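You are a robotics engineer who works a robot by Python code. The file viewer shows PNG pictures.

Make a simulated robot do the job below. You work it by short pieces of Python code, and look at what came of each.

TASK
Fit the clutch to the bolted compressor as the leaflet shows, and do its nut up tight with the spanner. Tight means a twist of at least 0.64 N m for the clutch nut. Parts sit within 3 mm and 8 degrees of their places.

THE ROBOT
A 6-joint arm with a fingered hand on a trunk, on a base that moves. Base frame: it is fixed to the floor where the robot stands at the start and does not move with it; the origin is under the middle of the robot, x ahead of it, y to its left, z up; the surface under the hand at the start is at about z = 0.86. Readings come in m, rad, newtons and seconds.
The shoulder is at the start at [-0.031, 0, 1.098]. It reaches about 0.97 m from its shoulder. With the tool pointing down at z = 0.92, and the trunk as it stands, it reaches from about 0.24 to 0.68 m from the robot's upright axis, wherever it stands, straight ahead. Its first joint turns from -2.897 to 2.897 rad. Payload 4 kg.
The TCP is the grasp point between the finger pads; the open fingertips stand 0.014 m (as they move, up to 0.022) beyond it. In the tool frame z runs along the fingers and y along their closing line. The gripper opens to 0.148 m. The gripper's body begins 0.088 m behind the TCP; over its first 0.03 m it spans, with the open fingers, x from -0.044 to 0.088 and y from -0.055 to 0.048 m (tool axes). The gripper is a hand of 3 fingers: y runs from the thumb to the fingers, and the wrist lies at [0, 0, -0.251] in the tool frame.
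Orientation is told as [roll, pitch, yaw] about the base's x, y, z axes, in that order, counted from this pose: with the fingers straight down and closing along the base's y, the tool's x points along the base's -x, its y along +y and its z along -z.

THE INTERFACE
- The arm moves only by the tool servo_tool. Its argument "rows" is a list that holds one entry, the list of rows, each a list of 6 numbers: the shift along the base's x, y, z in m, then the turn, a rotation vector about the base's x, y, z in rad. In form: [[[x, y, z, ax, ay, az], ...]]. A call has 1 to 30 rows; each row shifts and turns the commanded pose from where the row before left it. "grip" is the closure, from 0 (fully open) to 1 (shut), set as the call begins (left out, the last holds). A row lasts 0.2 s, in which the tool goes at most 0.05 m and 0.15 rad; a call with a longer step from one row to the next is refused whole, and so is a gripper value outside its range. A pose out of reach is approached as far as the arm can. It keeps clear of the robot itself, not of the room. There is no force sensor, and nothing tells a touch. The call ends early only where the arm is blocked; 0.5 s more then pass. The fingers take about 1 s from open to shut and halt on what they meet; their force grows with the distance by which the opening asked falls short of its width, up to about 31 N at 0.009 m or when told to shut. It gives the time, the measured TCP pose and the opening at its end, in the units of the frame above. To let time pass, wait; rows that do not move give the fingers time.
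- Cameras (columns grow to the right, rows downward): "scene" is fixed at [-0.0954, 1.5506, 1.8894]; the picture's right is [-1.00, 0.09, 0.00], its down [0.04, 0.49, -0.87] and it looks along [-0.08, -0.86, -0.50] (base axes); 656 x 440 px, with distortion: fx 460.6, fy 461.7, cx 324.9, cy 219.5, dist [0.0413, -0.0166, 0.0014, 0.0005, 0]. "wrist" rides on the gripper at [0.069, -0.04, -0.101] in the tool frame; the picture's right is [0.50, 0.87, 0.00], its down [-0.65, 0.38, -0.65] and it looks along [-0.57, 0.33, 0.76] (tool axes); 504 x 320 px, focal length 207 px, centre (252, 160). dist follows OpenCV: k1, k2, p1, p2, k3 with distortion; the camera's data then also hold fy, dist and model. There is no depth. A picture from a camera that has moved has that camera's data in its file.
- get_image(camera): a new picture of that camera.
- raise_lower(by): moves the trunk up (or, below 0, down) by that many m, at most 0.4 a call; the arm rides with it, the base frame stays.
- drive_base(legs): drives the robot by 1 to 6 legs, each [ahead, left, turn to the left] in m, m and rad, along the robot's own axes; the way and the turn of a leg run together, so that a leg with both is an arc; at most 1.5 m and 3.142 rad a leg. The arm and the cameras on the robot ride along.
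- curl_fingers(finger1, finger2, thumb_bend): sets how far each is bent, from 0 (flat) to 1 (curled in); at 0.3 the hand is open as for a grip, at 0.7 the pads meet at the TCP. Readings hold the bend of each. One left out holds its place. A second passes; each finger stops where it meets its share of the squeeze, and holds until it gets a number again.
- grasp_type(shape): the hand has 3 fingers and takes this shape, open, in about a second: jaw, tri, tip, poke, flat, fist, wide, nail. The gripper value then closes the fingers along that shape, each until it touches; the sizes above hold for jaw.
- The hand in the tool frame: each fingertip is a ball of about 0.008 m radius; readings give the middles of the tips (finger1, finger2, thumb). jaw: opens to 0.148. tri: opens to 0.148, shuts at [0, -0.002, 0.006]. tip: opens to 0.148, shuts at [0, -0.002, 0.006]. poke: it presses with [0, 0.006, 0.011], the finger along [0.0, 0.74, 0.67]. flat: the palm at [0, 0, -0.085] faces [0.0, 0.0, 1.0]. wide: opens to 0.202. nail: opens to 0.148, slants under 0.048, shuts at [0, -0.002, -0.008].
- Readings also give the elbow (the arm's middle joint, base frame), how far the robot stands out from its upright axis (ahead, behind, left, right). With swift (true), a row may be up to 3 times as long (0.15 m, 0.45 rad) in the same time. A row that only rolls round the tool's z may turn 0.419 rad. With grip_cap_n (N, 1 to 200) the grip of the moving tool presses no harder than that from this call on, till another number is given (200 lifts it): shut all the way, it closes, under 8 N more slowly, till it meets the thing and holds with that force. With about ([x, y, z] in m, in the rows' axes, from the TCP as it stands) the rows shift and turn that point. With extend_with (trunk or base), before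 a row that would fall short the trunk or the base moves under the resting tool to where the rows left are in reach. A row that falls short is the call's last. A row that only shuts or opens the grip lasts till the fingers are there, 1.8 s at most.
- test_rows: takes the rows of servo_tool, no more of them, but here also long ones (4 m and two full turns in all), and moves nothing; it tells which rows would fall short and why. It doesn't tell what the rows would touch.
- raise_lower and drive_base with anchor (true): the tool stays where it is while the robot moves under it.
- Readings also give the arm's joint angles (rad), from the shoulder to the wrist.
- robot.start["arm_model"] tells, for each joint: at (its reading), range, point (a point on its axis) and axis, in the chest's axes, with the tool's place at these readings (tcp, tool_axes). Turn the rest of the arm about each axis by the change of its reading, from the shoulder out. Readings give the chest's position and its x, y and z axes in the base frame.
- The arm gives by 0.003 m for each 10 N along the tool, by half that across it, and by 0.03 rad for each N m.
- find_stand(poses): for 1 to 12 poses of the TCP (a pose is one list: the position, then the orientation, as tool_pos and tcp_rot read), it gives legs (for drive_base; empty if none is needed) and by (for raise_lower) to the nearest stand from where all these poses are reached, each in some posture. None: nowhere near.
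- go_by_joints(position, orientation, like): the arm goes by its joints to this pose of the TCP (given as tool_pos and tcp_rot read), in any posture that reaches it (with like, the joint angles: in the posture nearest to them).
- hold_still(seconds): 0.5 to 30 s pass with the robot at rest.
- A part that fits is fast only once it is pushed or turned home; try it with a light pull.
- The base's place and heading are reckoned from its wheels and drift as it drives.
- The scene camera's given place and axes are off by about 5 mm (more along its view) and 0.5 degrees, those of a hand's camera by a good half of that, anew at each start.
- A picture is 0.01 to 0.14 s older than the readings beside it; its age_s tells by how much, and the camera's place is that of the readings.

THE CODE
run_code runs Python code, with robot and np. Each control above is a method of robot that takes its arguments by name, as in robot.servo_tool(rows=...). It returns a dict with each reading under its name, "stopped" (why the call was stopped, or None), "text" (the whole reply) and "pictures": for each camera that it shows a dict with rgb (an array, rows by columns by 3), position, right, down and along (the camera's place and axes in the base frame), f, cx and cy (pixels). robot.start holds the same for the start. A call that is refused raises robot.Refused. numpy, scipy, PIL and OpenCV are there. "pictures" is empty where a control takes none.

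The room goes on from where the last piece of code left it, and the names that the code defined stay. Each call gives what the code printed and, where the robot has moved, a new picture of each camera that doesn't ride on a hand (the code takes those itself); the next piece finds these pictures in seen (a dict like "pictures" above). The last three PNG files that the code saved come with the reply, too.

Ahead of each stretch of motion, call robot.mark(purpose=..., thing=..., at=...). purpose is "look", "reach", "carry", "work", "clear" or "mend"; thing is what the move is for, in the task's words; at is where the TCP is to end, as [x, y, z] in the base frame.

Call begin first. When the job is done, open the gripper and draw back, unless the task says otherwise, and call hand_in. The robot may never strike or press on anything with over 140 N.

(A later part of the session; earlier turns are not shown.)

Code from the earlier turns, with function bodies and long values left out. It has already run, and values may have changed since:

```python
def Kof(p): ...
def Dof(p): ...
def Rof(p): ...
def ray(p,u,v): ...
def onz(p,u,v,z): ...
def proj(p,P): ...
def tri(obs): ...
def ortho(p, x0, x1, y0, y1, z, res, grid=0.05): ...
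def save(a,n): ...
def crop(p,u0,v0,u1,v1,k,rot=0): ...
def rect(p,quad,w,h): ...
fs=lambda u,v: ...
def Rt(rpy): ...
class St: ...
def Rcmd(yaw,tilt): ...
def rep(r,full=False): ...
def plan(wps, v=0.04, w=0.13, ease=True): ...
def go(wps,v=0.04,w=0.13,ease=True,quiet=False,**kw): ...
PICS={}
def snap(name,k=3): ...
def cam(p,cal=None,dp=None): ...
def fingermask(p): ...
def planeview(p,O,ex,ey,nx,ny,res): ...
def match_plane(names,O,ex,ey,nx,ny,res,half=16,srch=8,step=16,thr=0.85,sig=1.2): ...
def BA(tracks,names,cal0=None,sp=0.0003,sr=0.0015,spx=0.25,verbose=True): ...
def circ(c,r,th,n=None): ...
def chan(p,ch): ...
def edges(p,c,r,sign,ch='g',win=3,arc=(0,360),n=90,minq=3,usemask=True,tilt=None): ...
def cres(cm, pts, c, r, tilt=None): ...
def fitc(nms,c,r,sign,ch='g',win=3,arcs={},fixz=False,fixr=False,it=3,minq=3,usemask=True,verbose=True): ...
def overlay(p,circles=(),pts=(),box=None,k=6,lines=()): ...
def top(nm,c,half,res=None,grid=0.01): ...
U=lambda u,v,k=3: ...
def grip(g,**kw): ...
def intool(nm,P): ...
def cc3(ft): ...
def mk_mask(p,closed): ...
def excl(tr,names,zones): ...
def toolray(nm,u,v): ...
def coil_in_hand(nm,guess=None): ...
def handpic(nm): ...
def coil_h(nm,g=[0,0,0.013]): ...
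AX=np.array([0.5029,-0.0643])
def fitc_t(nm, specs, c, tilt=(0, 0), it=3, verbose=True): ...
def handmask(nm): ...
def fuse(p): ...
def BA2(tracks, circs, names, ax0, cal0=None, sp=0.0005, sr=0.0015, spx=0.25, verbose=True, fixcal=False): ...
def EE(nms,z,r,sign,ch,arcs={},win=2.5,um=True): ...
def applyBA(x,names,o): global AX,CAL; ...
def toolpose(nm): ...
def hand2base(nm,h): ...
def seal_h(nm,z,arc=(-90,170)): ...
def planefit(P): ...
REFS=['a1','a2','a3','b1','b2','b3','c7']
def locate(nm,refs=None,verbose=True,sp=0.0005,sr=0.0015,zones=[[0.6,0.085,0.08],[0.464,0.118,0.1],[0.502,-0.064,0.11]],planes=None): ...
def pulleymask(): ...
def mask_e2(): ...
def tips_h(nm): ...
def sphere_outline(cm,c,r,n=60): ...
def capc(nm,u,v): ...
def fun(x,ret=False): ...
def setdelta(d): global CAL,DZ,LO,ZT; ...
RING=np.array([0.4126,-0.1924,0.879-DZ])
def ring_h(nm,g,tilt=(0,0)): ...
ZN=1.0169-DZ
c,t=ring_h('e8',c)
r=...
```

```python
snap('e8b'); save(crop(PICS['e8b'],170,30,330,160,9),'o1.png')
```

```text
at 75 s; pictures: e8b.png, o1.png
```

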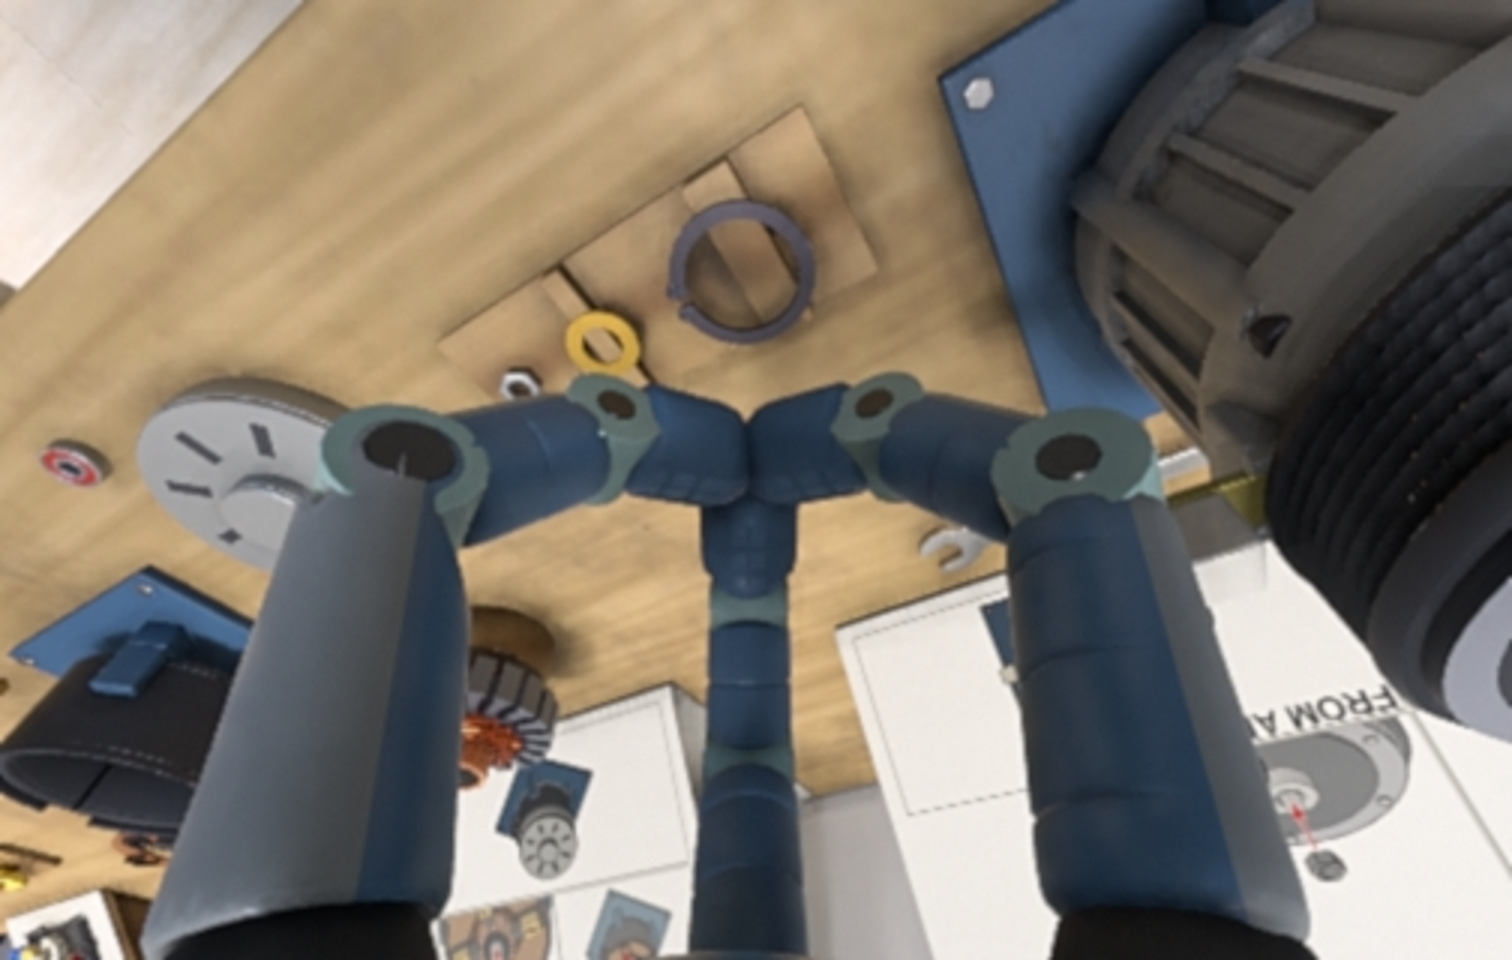

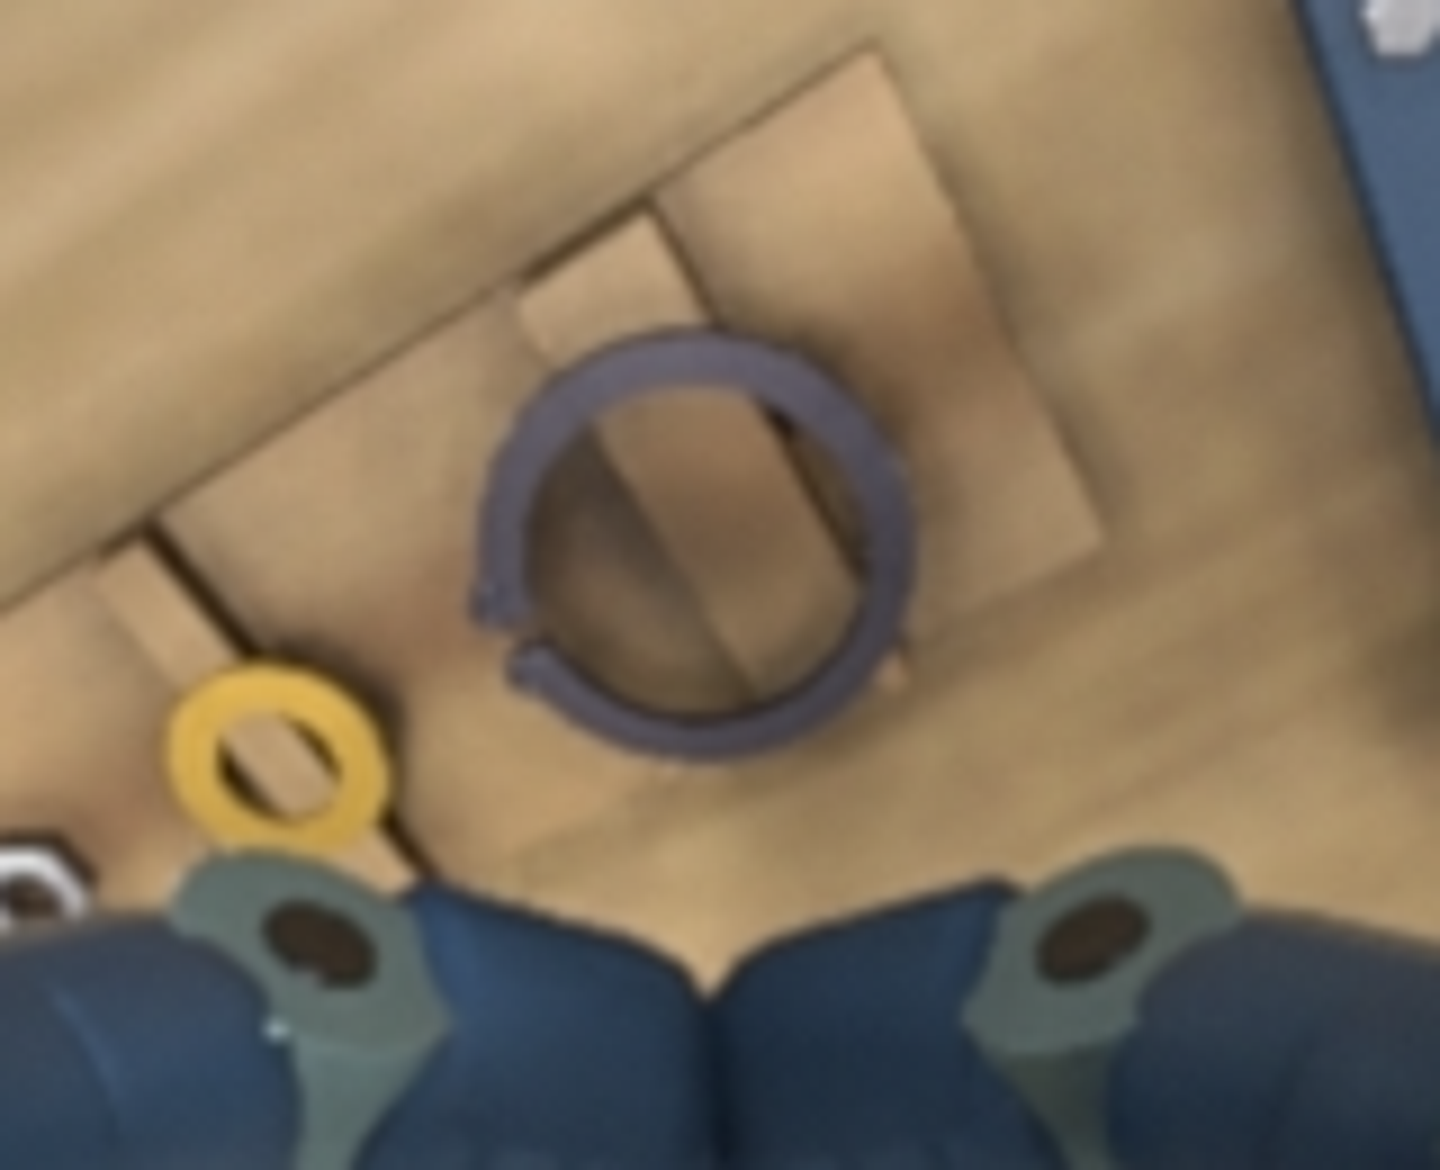

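```python
PICS['e8b']['mask']=mk_mask(None,True); locate('e8b',refs=REFS+['e1','e2'])
g=onz(cam(PICS['e8b']),*U(742,270),RING[2]); a=fitc(['e8b'],g,0.0180,-1,'yb',win=4,fixz=True,usemask=False); b=fitc(['e8b'],g,0.0236,1,'yb',win=4,fixz=True,usemask=False)
RING2=(a[0]+b[0])/2
robot.mark(purpose='mend',thing='snap ring',at=[RING2[0],RING2[1],0.879])
r=robot.grasp_type(shape='jaw')
r=go([([RING2[0]-0.0004,RING2[1]-0.0008,0.90],-73)],v=0.018,grip=0.6,grip_cap_n=200); print(r['fingertips']); snap('f1'); 
n=handpic('f1'); g=[0,0,RING[2]-r['tool_pos'][2]]; a=fitc([n],g,0.0180,-1,'yb',win=4,fixz=True,usemask=False)
```

```text
e8b n 23 med 0.31 dp [ 0.27  0.15 -0.32  1.17  0.15 -1.31] sd [0.22 0.22 0.3  1.07 1.16 0.84] TCP [ 0.4125 -0.1924  0.969 ] -cmd [ 0.34  0.79 -1.02]
c [ 0.4134 -0.1969  0.8732] r 0.0180 {'e8b': (90, 0.11)}
c [ 0.4136 -0.1968  0.8732] r 0.0235 {'e8b': (90, 0.12)}
t 78.2 pos [ 0.4135 -0.1963  0.8978] err mm [ 0.4  1.4 -2.2] yaw -73.0 rot err [-0.001 -0.001 -0.003] w 0.063 bend [0.54, 0.54, 0.52] stop None
[[0.0329, 0.0191, 0.0055], [-0.0319, 0.0188, 0.0061], [-0.0003, -0.0421, 0.0061]]
c [ 0.0002  0.     -0.0246] r 0.0178 {'Hf1': (89, 0.21)}
at 78 s; pictures: scene, f1.png
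```

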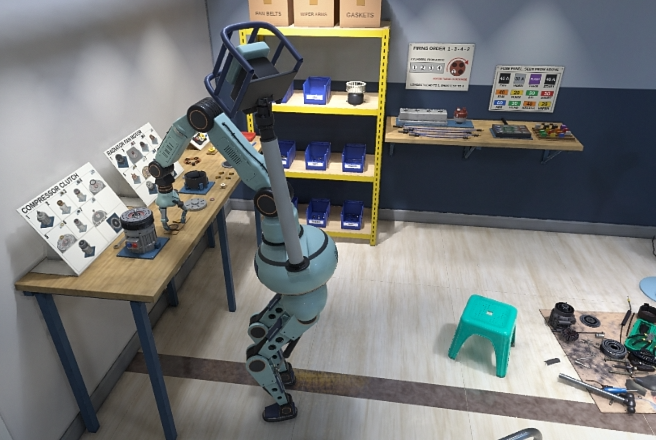

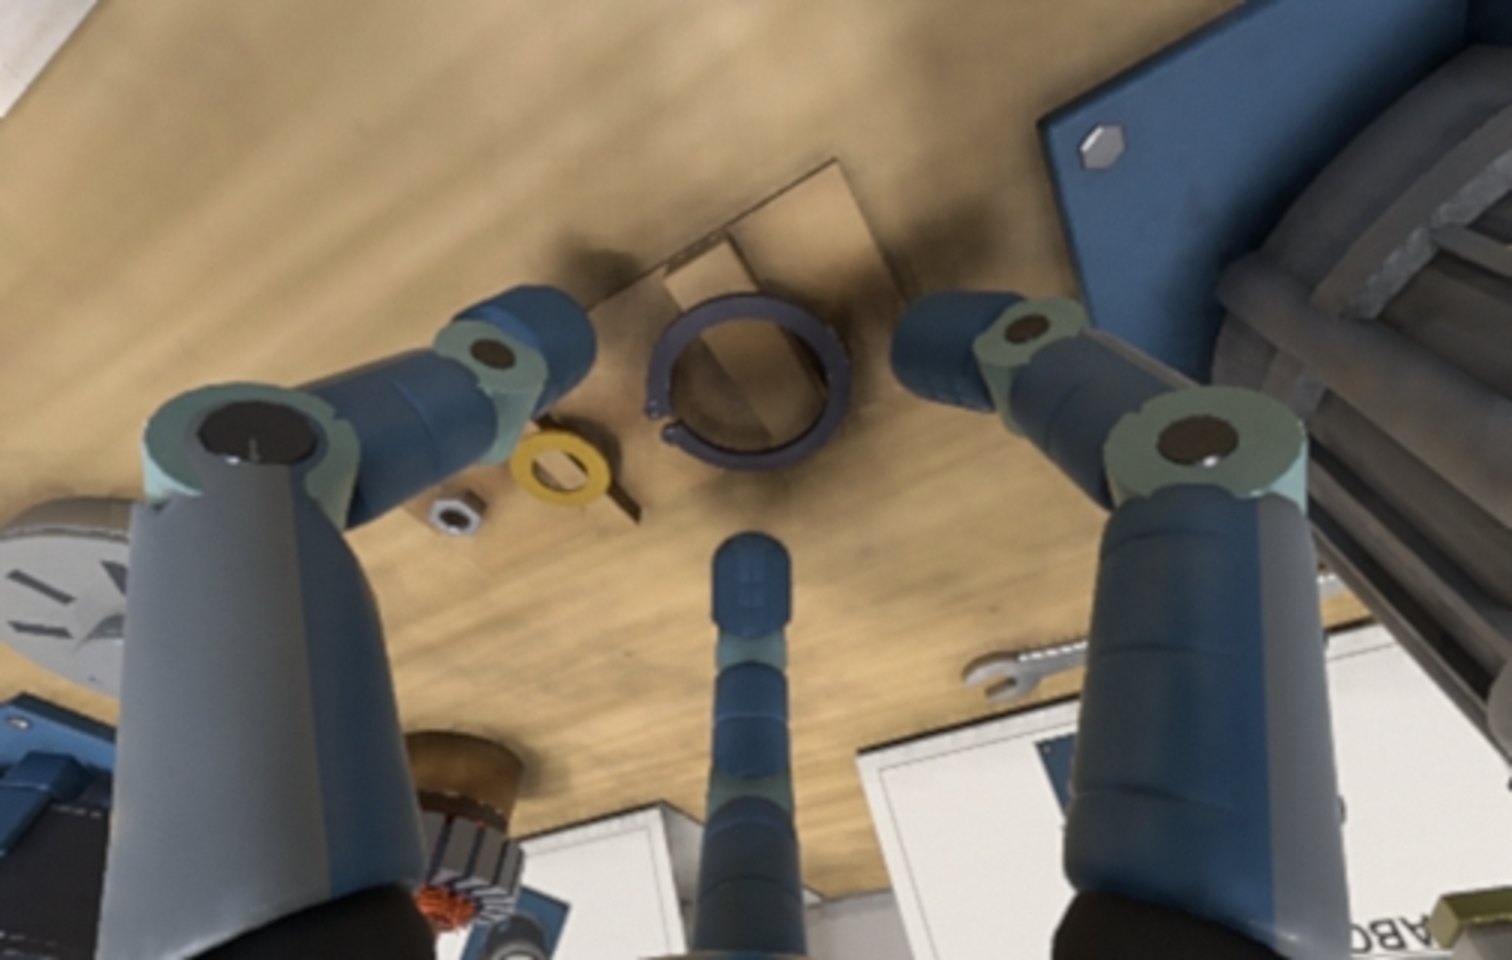

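```python
rx=[RING2[0]-0.0004,RING2[1]-0.0008]
r=go([([*rx,0.8802],-73)],v=0.007,ease=False); print(r['fingertips']); snap('f2',0); ring_h('f2',[0,0,-0.006])
r=grip(1.0,grip_cap_n=6); snap('f3'); c,t=ring_h('f3',[0,0,-0.006])
robot.mark(purpose='carry',thing='snap ring',at=[0.5022,-0.0644,1.026])
r=go([([*rx,0.889],-73)],v=0.003,ease=False); print(r['fingertips']); snap('f4',0); c,t=ring_h('f4',c)
r=robot.hold_still(seconds=1.0); rep(r); print(r['fingertips']); snap('f5'); c,t=ring_h('f5',c)
```

```text
t 79.2 pos [ 0.414  -0.196   0.8786] err mm [ 0.9  1.7 -1.6] yaw -73.0 rot err [ 0.001 -0.001 -0.005] w 0.059 bend [0.54, 0.54, 0.54] stop None
[[0.033, 0.0178, 0.0061], [-0.0321, 0.018, 0.0061], [0.0003, -0.0383, 0.0062]]
Hf2 c mm [-0.33  0.72 -5.77] tilt deg [ 1.19 -0.54] n [82, 86] res 0.3
t 80.7 pos [ 0.4139 -0.1959  0.8786] err mm [ 0.8  1.8 -1.6] yaw -73.0 rot err [-0.001 -0.001 -0.003] w 0.0442 bend [0.59, 0.59, 0.58] stop None
[[0.0251, 0.0139, 0.0056], [-0.0253, 0.0143, 0.0069], [-0.0008, -0.0296, 0.0055]]
Hf3 c mm [-0.4  -0.5  -4.62] tilt deg [ 0.99 -0.19] n [86, 57] res 0.28
t 81.6 pos [ 0.4131 -0.1971  0.8884] err mm [ 0.   0.6 -0.6] yaw -73.0 rot err [-0.    -0.003 -0.003] w 0.0443 bend [0.59, 0.59, 0.58] stop None
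[[0.0251, 0.0139, 0.0056], [-0.0253, 0.0143, 0.0069], [-0.0008, -0.0296, 0.0055]]
Hf4 c mm [-0.16 -0.56 -4.57] tilt deg [0.4  0.31] n [88, 61] res 0.32
t 82.6 pos [ 0.4132 -0.1972  0.8881] err mm [ 0.1  0.5 -0.9] yaw -73.0 rot err [-0.001 -0.001 -0.003] w 0.0443 bend [0.59, 0.59, 0.57] stop None
[[0.0251, 0.0139, 0.0056], [-0.0253, 0.0143, 0.0069], [-0.0008, -0.0296, 0.0055]]
Hf5 c mm [-0.55 -0.6  -4.13] tilt deg [-0.24  0.42] n [89, 60] res 0.3
at 83 s; pictures: scene, f3.png, f5.png
```

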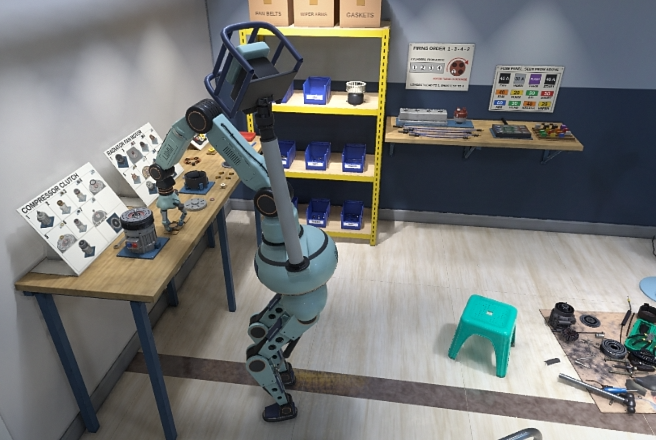

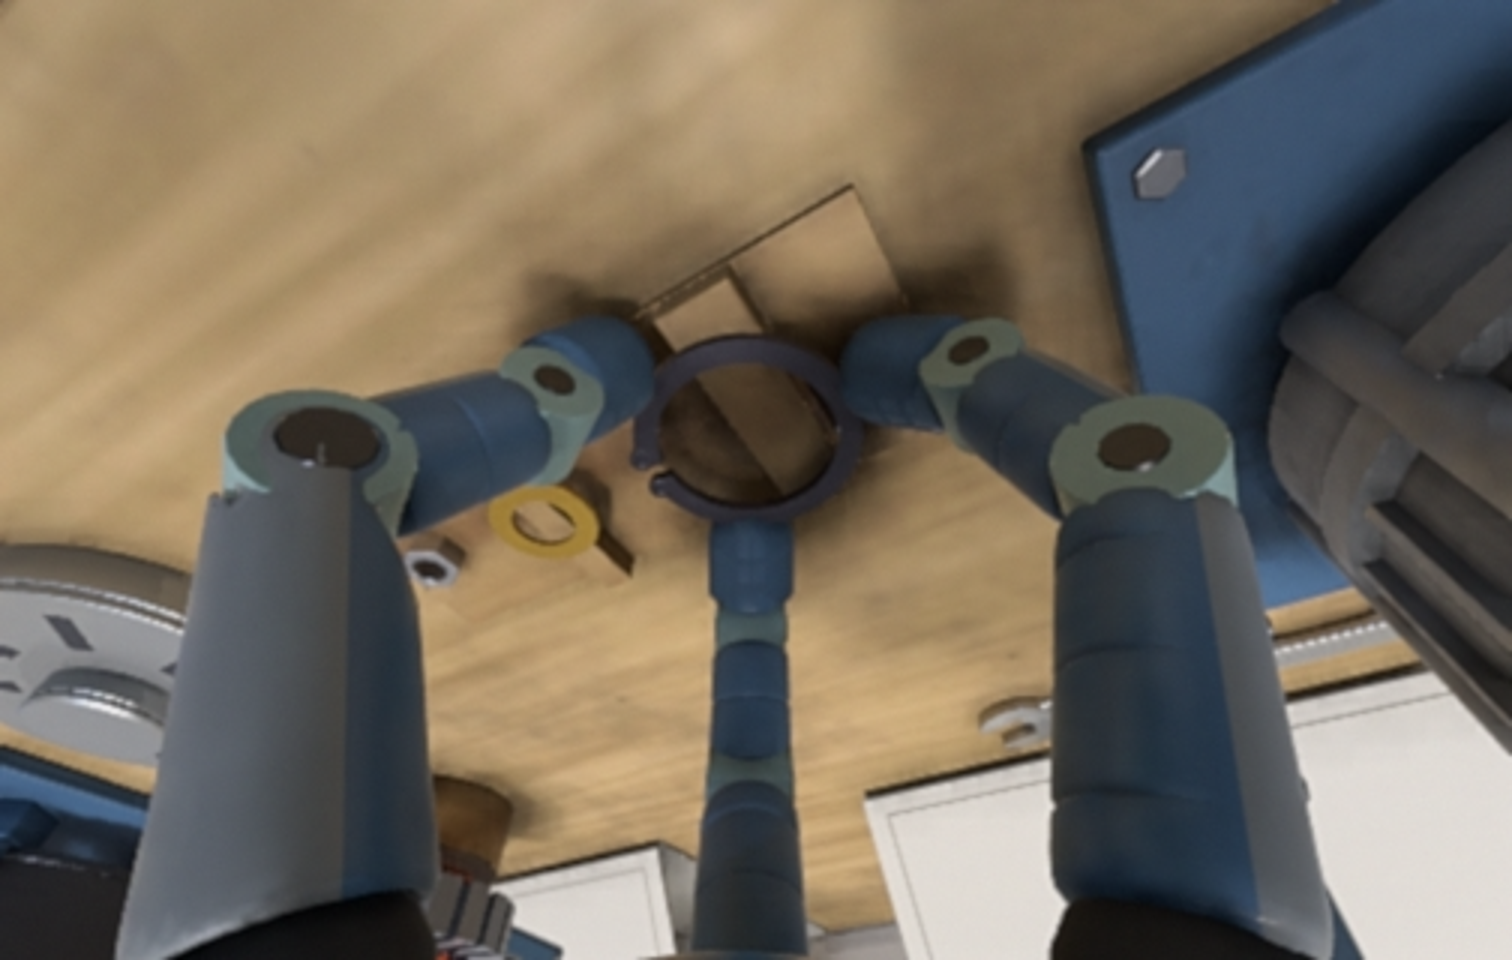

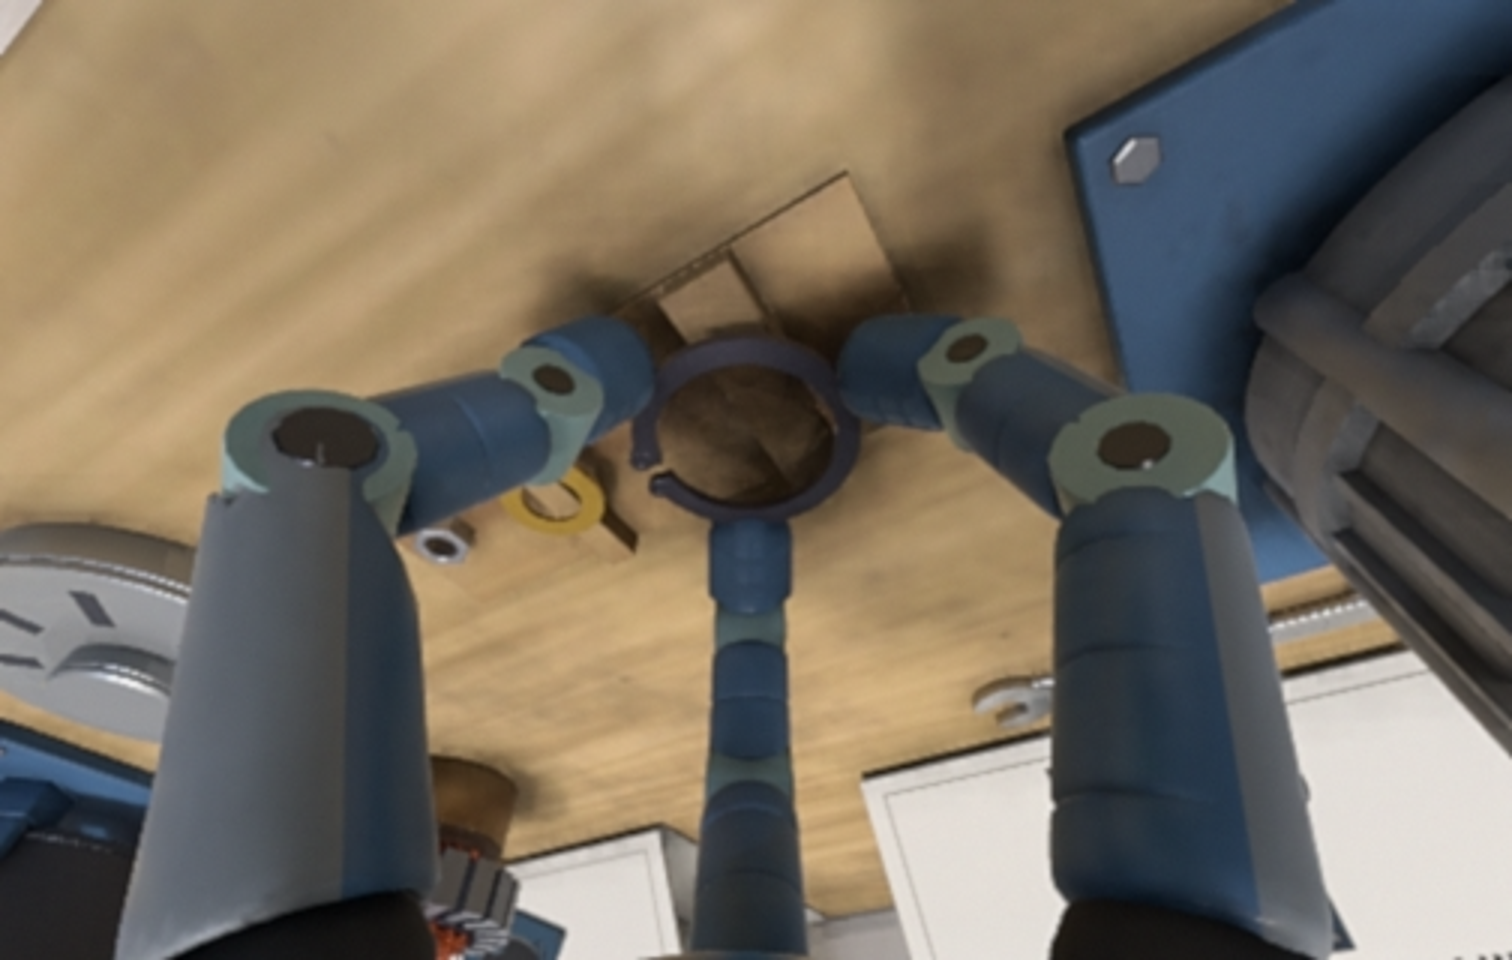

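```python
r=go([([*rx,0.95],-73)],v=0.012); snap('f6',0); c,t=ring_h('f6',c)
if r['width']>0.043:
    r=go([([rx[0]+0.003,rx[1]+0.005,1.035],-73),([0.44,-0.157,1.066],-73),([0.5022,-0.0650,1.066],-73)],v=0.016); snap('f7'); print(r['fingertips'])
    save(crop(PICS['f7'],170,60,330,190,9),'o1.png')
```

```text
t 84.3 pos [ 0.4124 -0.1962  0.9489] err mm [-0.7  1.5 -1.1] yaw -73.0 rot err [-0.001 -0.001 -0.003] w 0.0445 bend [0.59, 0.59, 0.57] stop None
Hf6 c mm [-1.85 -1.7  -2.18] tilt deg [-1.    2.75] n [90, 55] res 0.2
t 88.4 pos [ 0.5013 -0.0642  1.0652] err mm [-0.9  0.8 -0.8] yaw -73.0 rot err [-0.001 -0.001 -0.003] w 0.044 bend [0.59, 0.58, 0.57] stop None
[[0.0252, 0.0137, 0.0051], [-0.027, 0.0134, 0.0066], [-0.0008, -0.0296, 0.0055]]
at 88 s; pictures: scene, f7.png, o1.png
```

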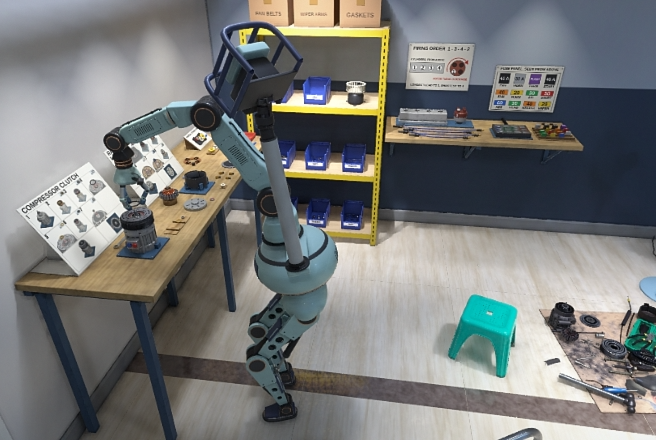

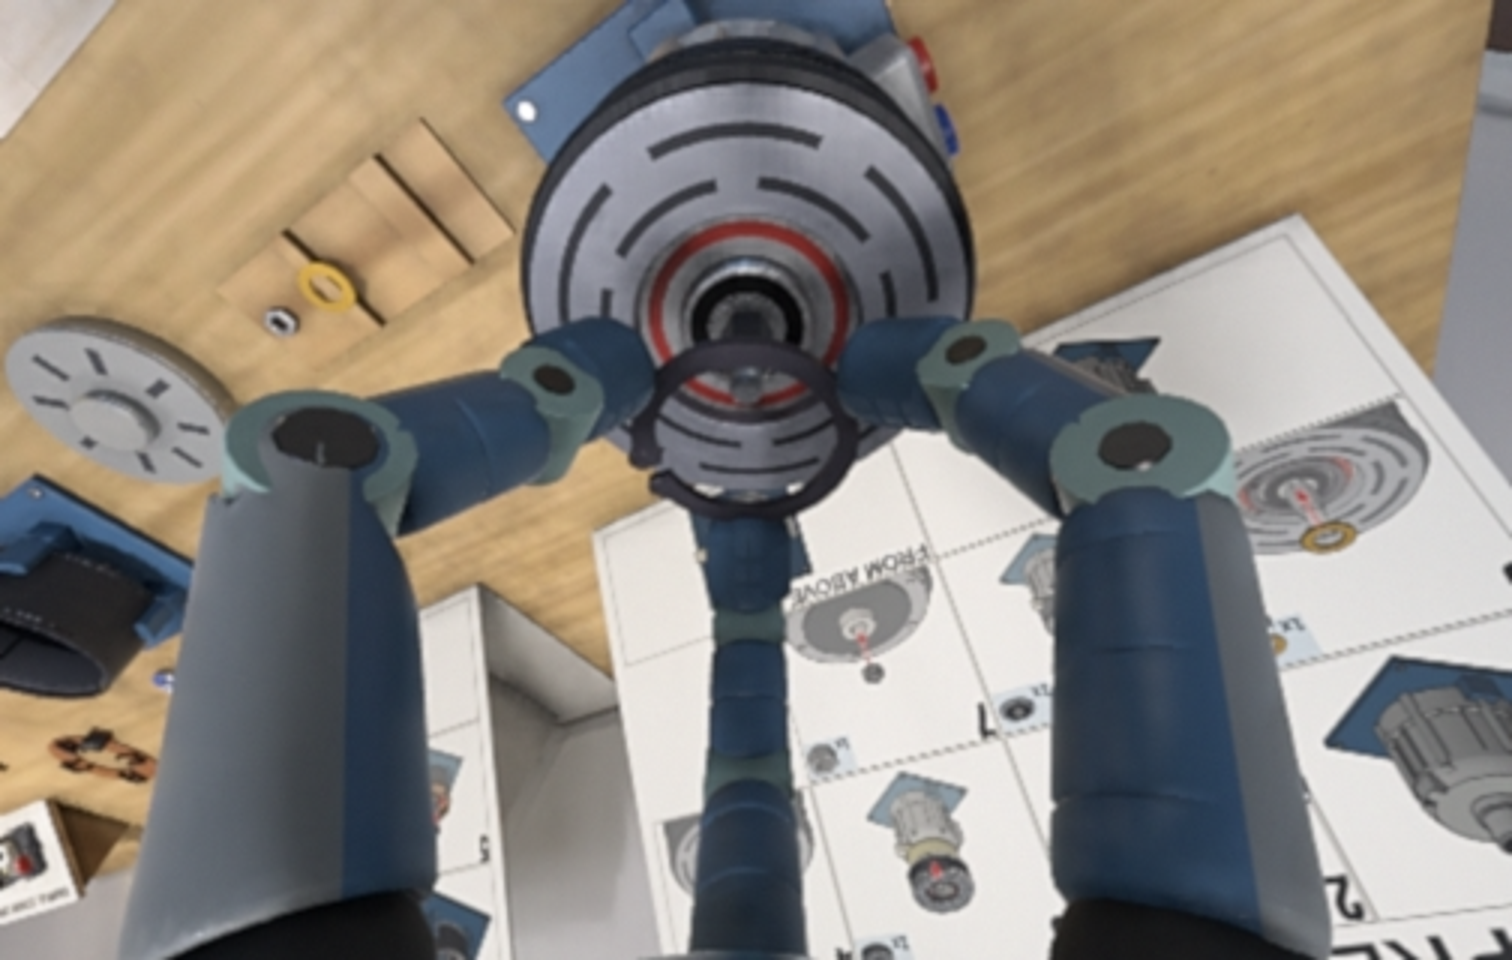

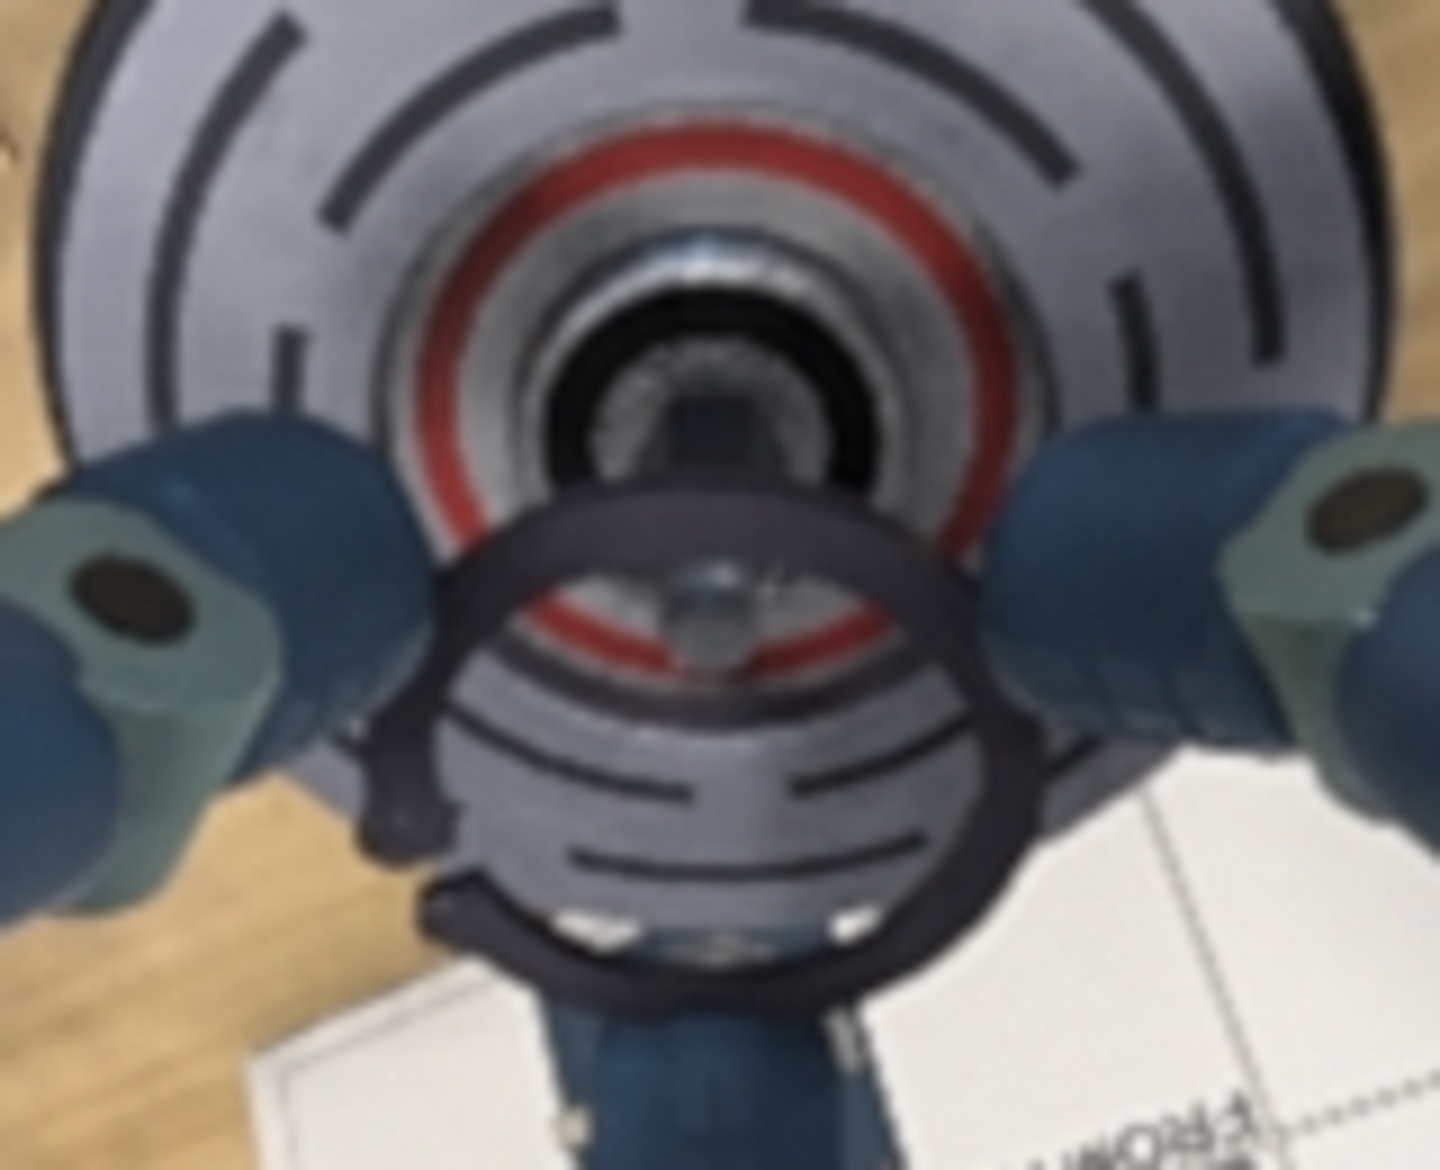

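```python
def ring_g(nm,g,tilt=(0,0),ch='g',h=0.0013):
    return fitc_t(handpic(nm),[(h,0.0180,-1,ch,(135,285)),(-h,0.0180,-1,ch,(-15,105)),(-h,0.0235,1,ch,(175,245)),(h,0.0235,1,ch,(-15,10)),(h,0.0235,1,ch,(55,125))],g,tilt)
for n in ('f2','f3','f5','f6'): ring_g(n,[0,0,-0.005],ch='yb')
c,t=ring_g('f7',[0,0,-0.005])
# pulley dimensions from e0
a=fitc(['e0','e1'],np.r_[AX,ZN+0.001],0.0561,-1,'g',win=3,usemask=False); b=fitc(['e0','e1'],np.r_[AX,ZN-0.004],0.0271,-1,'rg',win=3,usemask=False); b2=fitc(['e0','e1'],np.r_[AX,ZN-0.004],0.0235,1,'rg',win=3,usemask=False)
COMP=lambda:[(0.0005,0.0561,-1,'g',(130,290)),(-0.0045,0.0269,-1,'rg',(150,270)),(0,0.0149,1,'g',(120,300))]
cn,tn=fitc_t('Hf7',COMP(),[0,0,ZN-1.0652])
fuse(PICS['f7']); print('nose-TCP in base',hand2base('f7',cn),' ring',hand2base('f7',c))
save(overlay(PICS['Hf7'],[(c+[0,0,0.0013],0.018,t),(c+[0,0,0.0013],0.0235,t),(cn,0.0149,tn)],box=(170,60,330,190),k=9),'o1.png')
```

```text
Hf2 c mm [ 0.1   0.82 -6.62] tilt deg [0.91 1.21] n [70, 77, 90, 90, 90] res 0.22
Hf3 c mm [ 1.56  1.33 -8.58] tilt deg [ 1.39 -3.22] n [67, 73, 73, 88, 90] res 0.3
Hf5 c mm [ 1.34  0.32 -7.06] tilt deg [-0.21  0.86] n [22, 38, 90, 90, 90] res 0.11
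Hf6 c mm [  4.5    2.67 -12.51] tilt deg [ 5.89 -5.68] n [50, 83, 90, 89, 68] res 0.38
Hf7 c mm [ 1.8   0.82 -8.54] tilt deg [-0.63 -1.53] n [58, 84, 48, 80, 84] res 0.2
c [ 0.5021 -0.0644  1.0131] r 0.0556 {'e0': (79, 0.11), 'e1': (16, 0.09)}
c [ 0.5022 -0.0642  1.0084] r 0.0264 {'e0': (90, 0.12), 'e1': (57, 0.5)}
c [ 0.5022 -0.0644  1.0078] r 0.0229 {'e0': (90, 0.21), 'e1': (59, 0.11)}
Hf7 c mm [  0.76   0.08 -54.21] tilt deg [-0.34  0.84] n [90, 90, 90] res 0.1
nose-TCP in base [ 0.5023 -0.0646  1.0108]  ring [ 0.5033 -0.0654  1.0564]
at 88 s; pictures: o1.png
```

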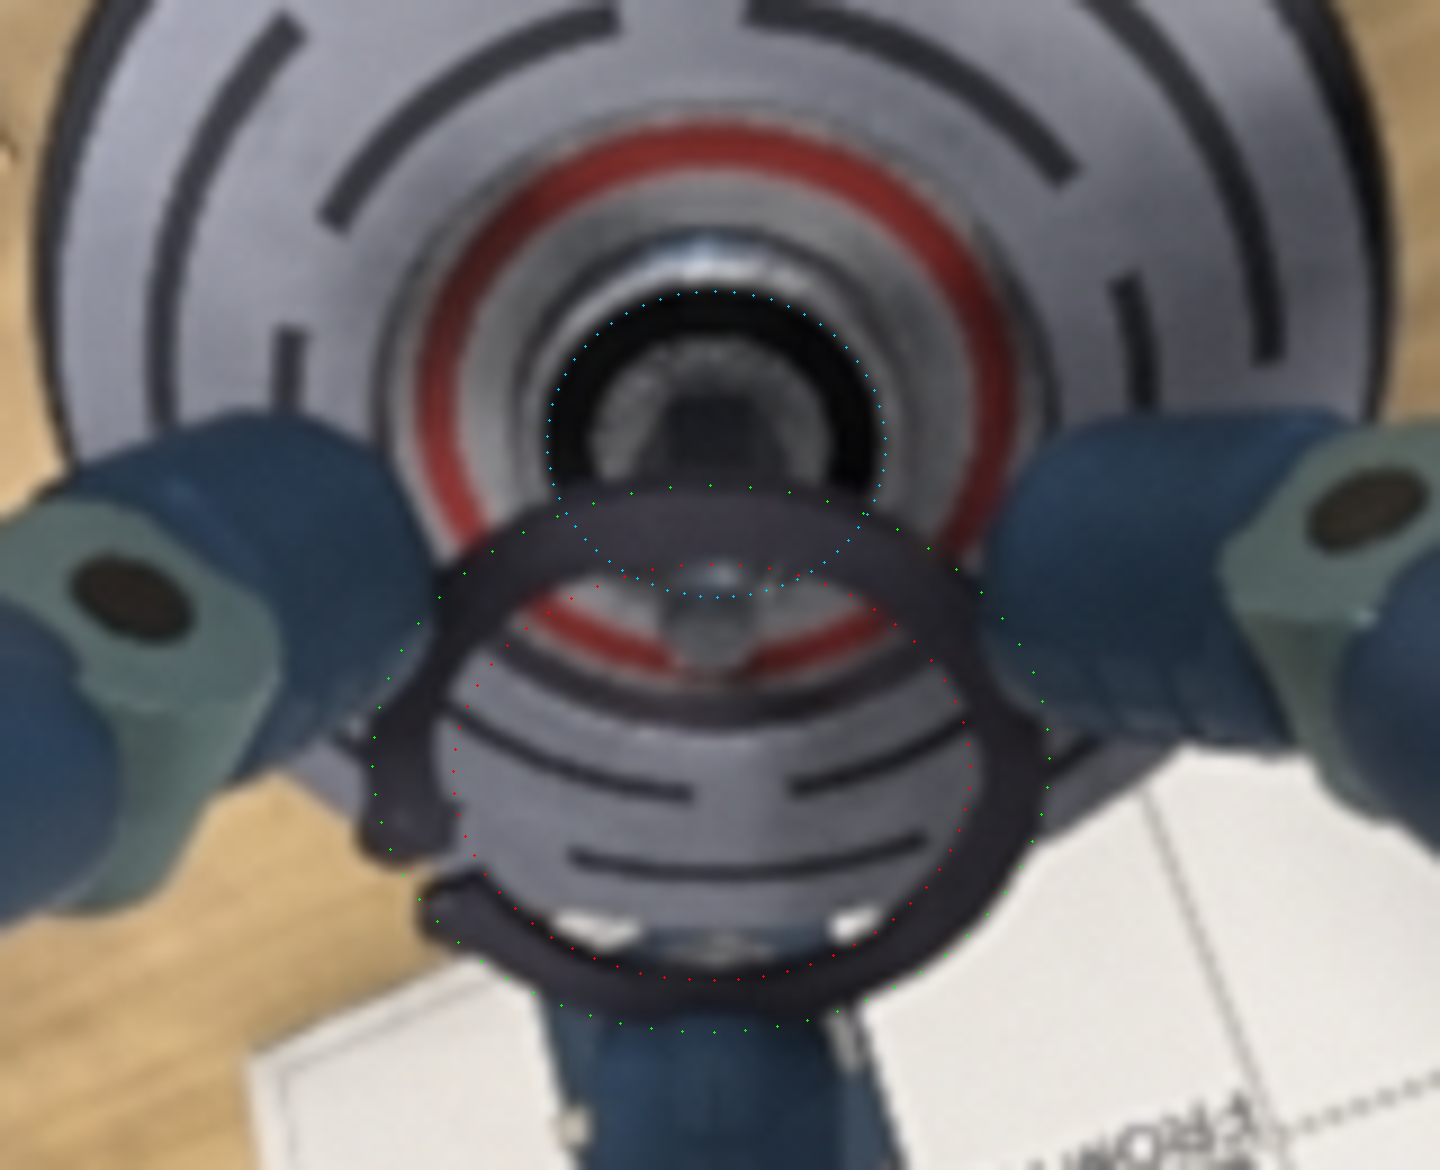

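```python
r=go([([0.5026,-0.0654,1.029],-73)],v=0.01); snap('f8'); print(r['fingertips'])
cn,tn=fitc_t(handpic('f8'),[(0.0015,0.0557,-1,'g',(160,260)),(-0.0035,0.0266,-1,'rg',(170,250)),(0,0.0149,1,'g',(80,340))],[0,0,ZN-1.028])
save(overlay(PICS['Hf8'],[(cn,0.0149,tn)],box=(190,80,310,200),k=11),'o1.png')
```

```text
t 89.8 pos [ 0.5029 -0.0649  1.0297] err mm [0.3 0.5 0.7] yaw -73.0 rot err [-0.    -0.003 -0.003] w 0.0438 bend [0.59, 0.59, 0.57] stop None
[[0.0257, 0.0139, 0.0061], [-0.0249, 0.0122, 0.0064], [-0.0008, -0.0296, 0.0055]]
Hf8 c mm [ -0.47  -0.48 -19.31] tilt deg [-1.03  0.4 ] n [90, 90, 40] res 0.1
at 90 s; pictures: scene, f8.png, o1.png
```

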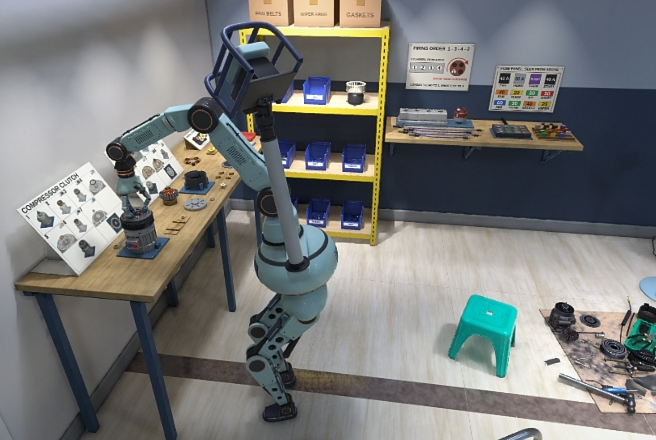

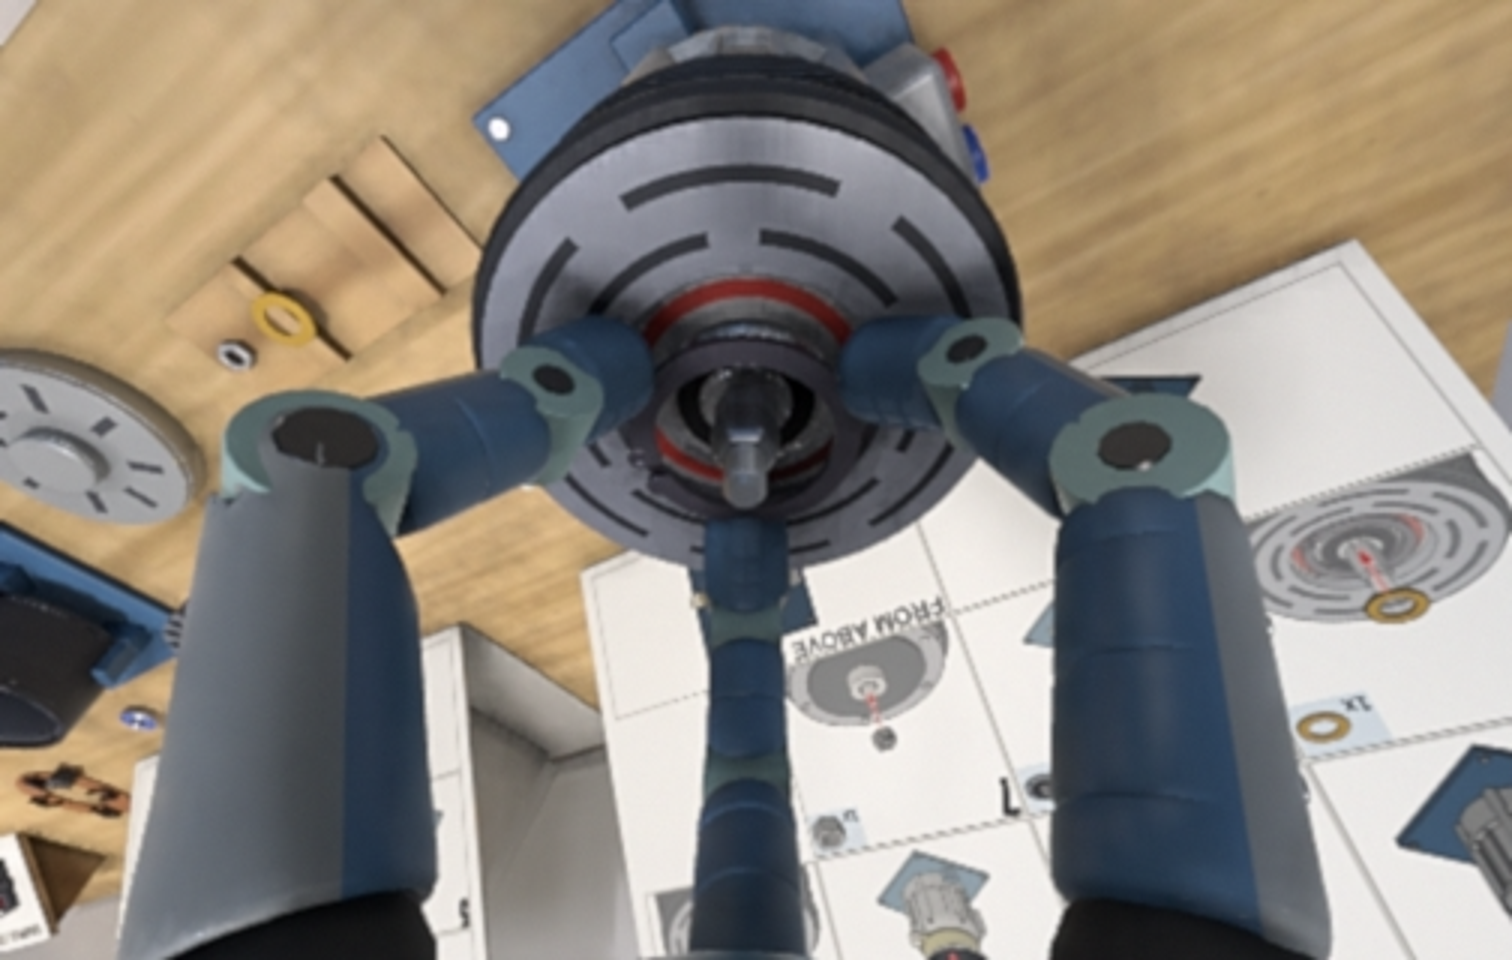

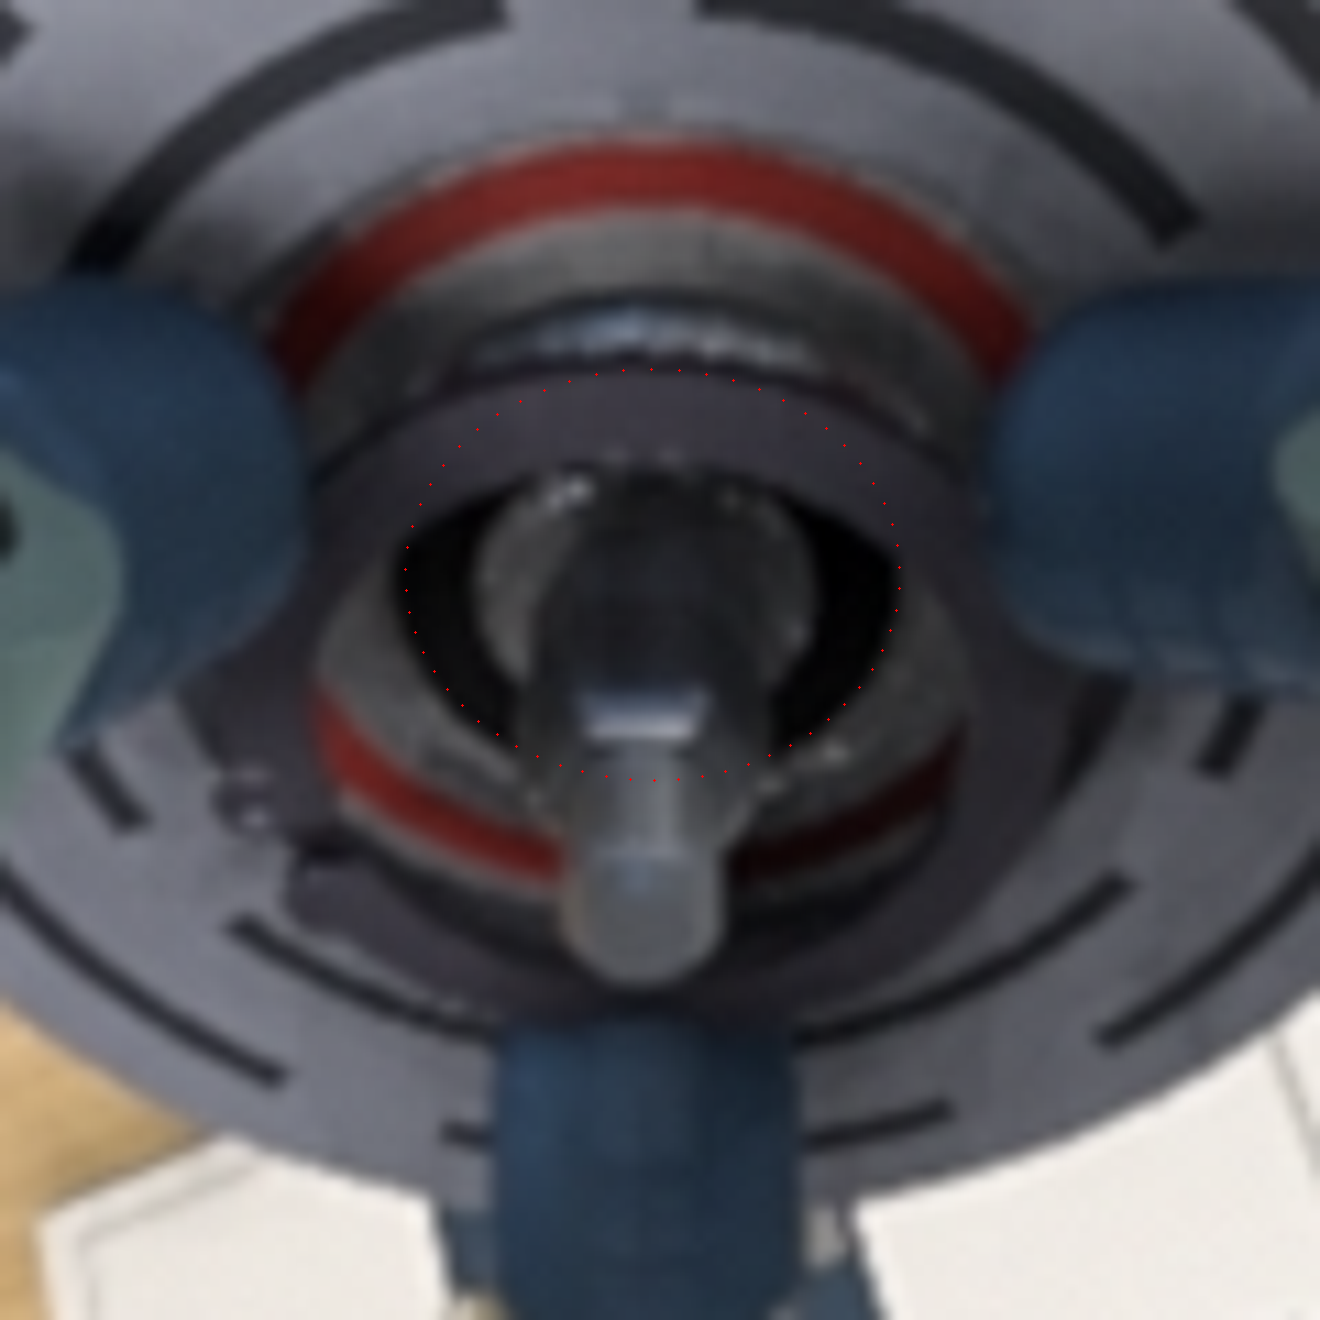

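```python
r=go([([0.5026,-0.0654,1.0255],-73)],v=0.0012,ease=False,grip_cap_n=1.5); print(r['fingertips']); snap('f9',0)
cn,tn=fitc_t(handpic('f9'),[(0.0015,0.0557,-1,'g',(160,260)),(-0.0035,0.0266,-1,'rg',(170,250)),(0,0.0149,1,'g',(80,340))],[0,0,ZN-1.026])
save(overlay(PICS['Hf9'],[(cn,0.0149,tn)],box=(190,80,310,200),k=11),'o1.png')
```

```text
t 90.7 pos [ 0.5026 -0.0647  1.0281] err mm [0.  0.7 2.6] yaw -73.0 rot err [-0.    -0.006 -0.005] w 0.0464 bend [0.59, 0.59, 0.57] stop None
[[0.026, 0.0142, 0.0063], [-0.0246, 0.014, 0.0049], [-0.0008, -0.0296, 0.0055]]
Hf9 c mm [ -0.8    0.02 -18.12] tilt deg [-1.01  0.63] n [90, 90, 46] res 0.1
at 91 s; pictures: scene, o1.png
```

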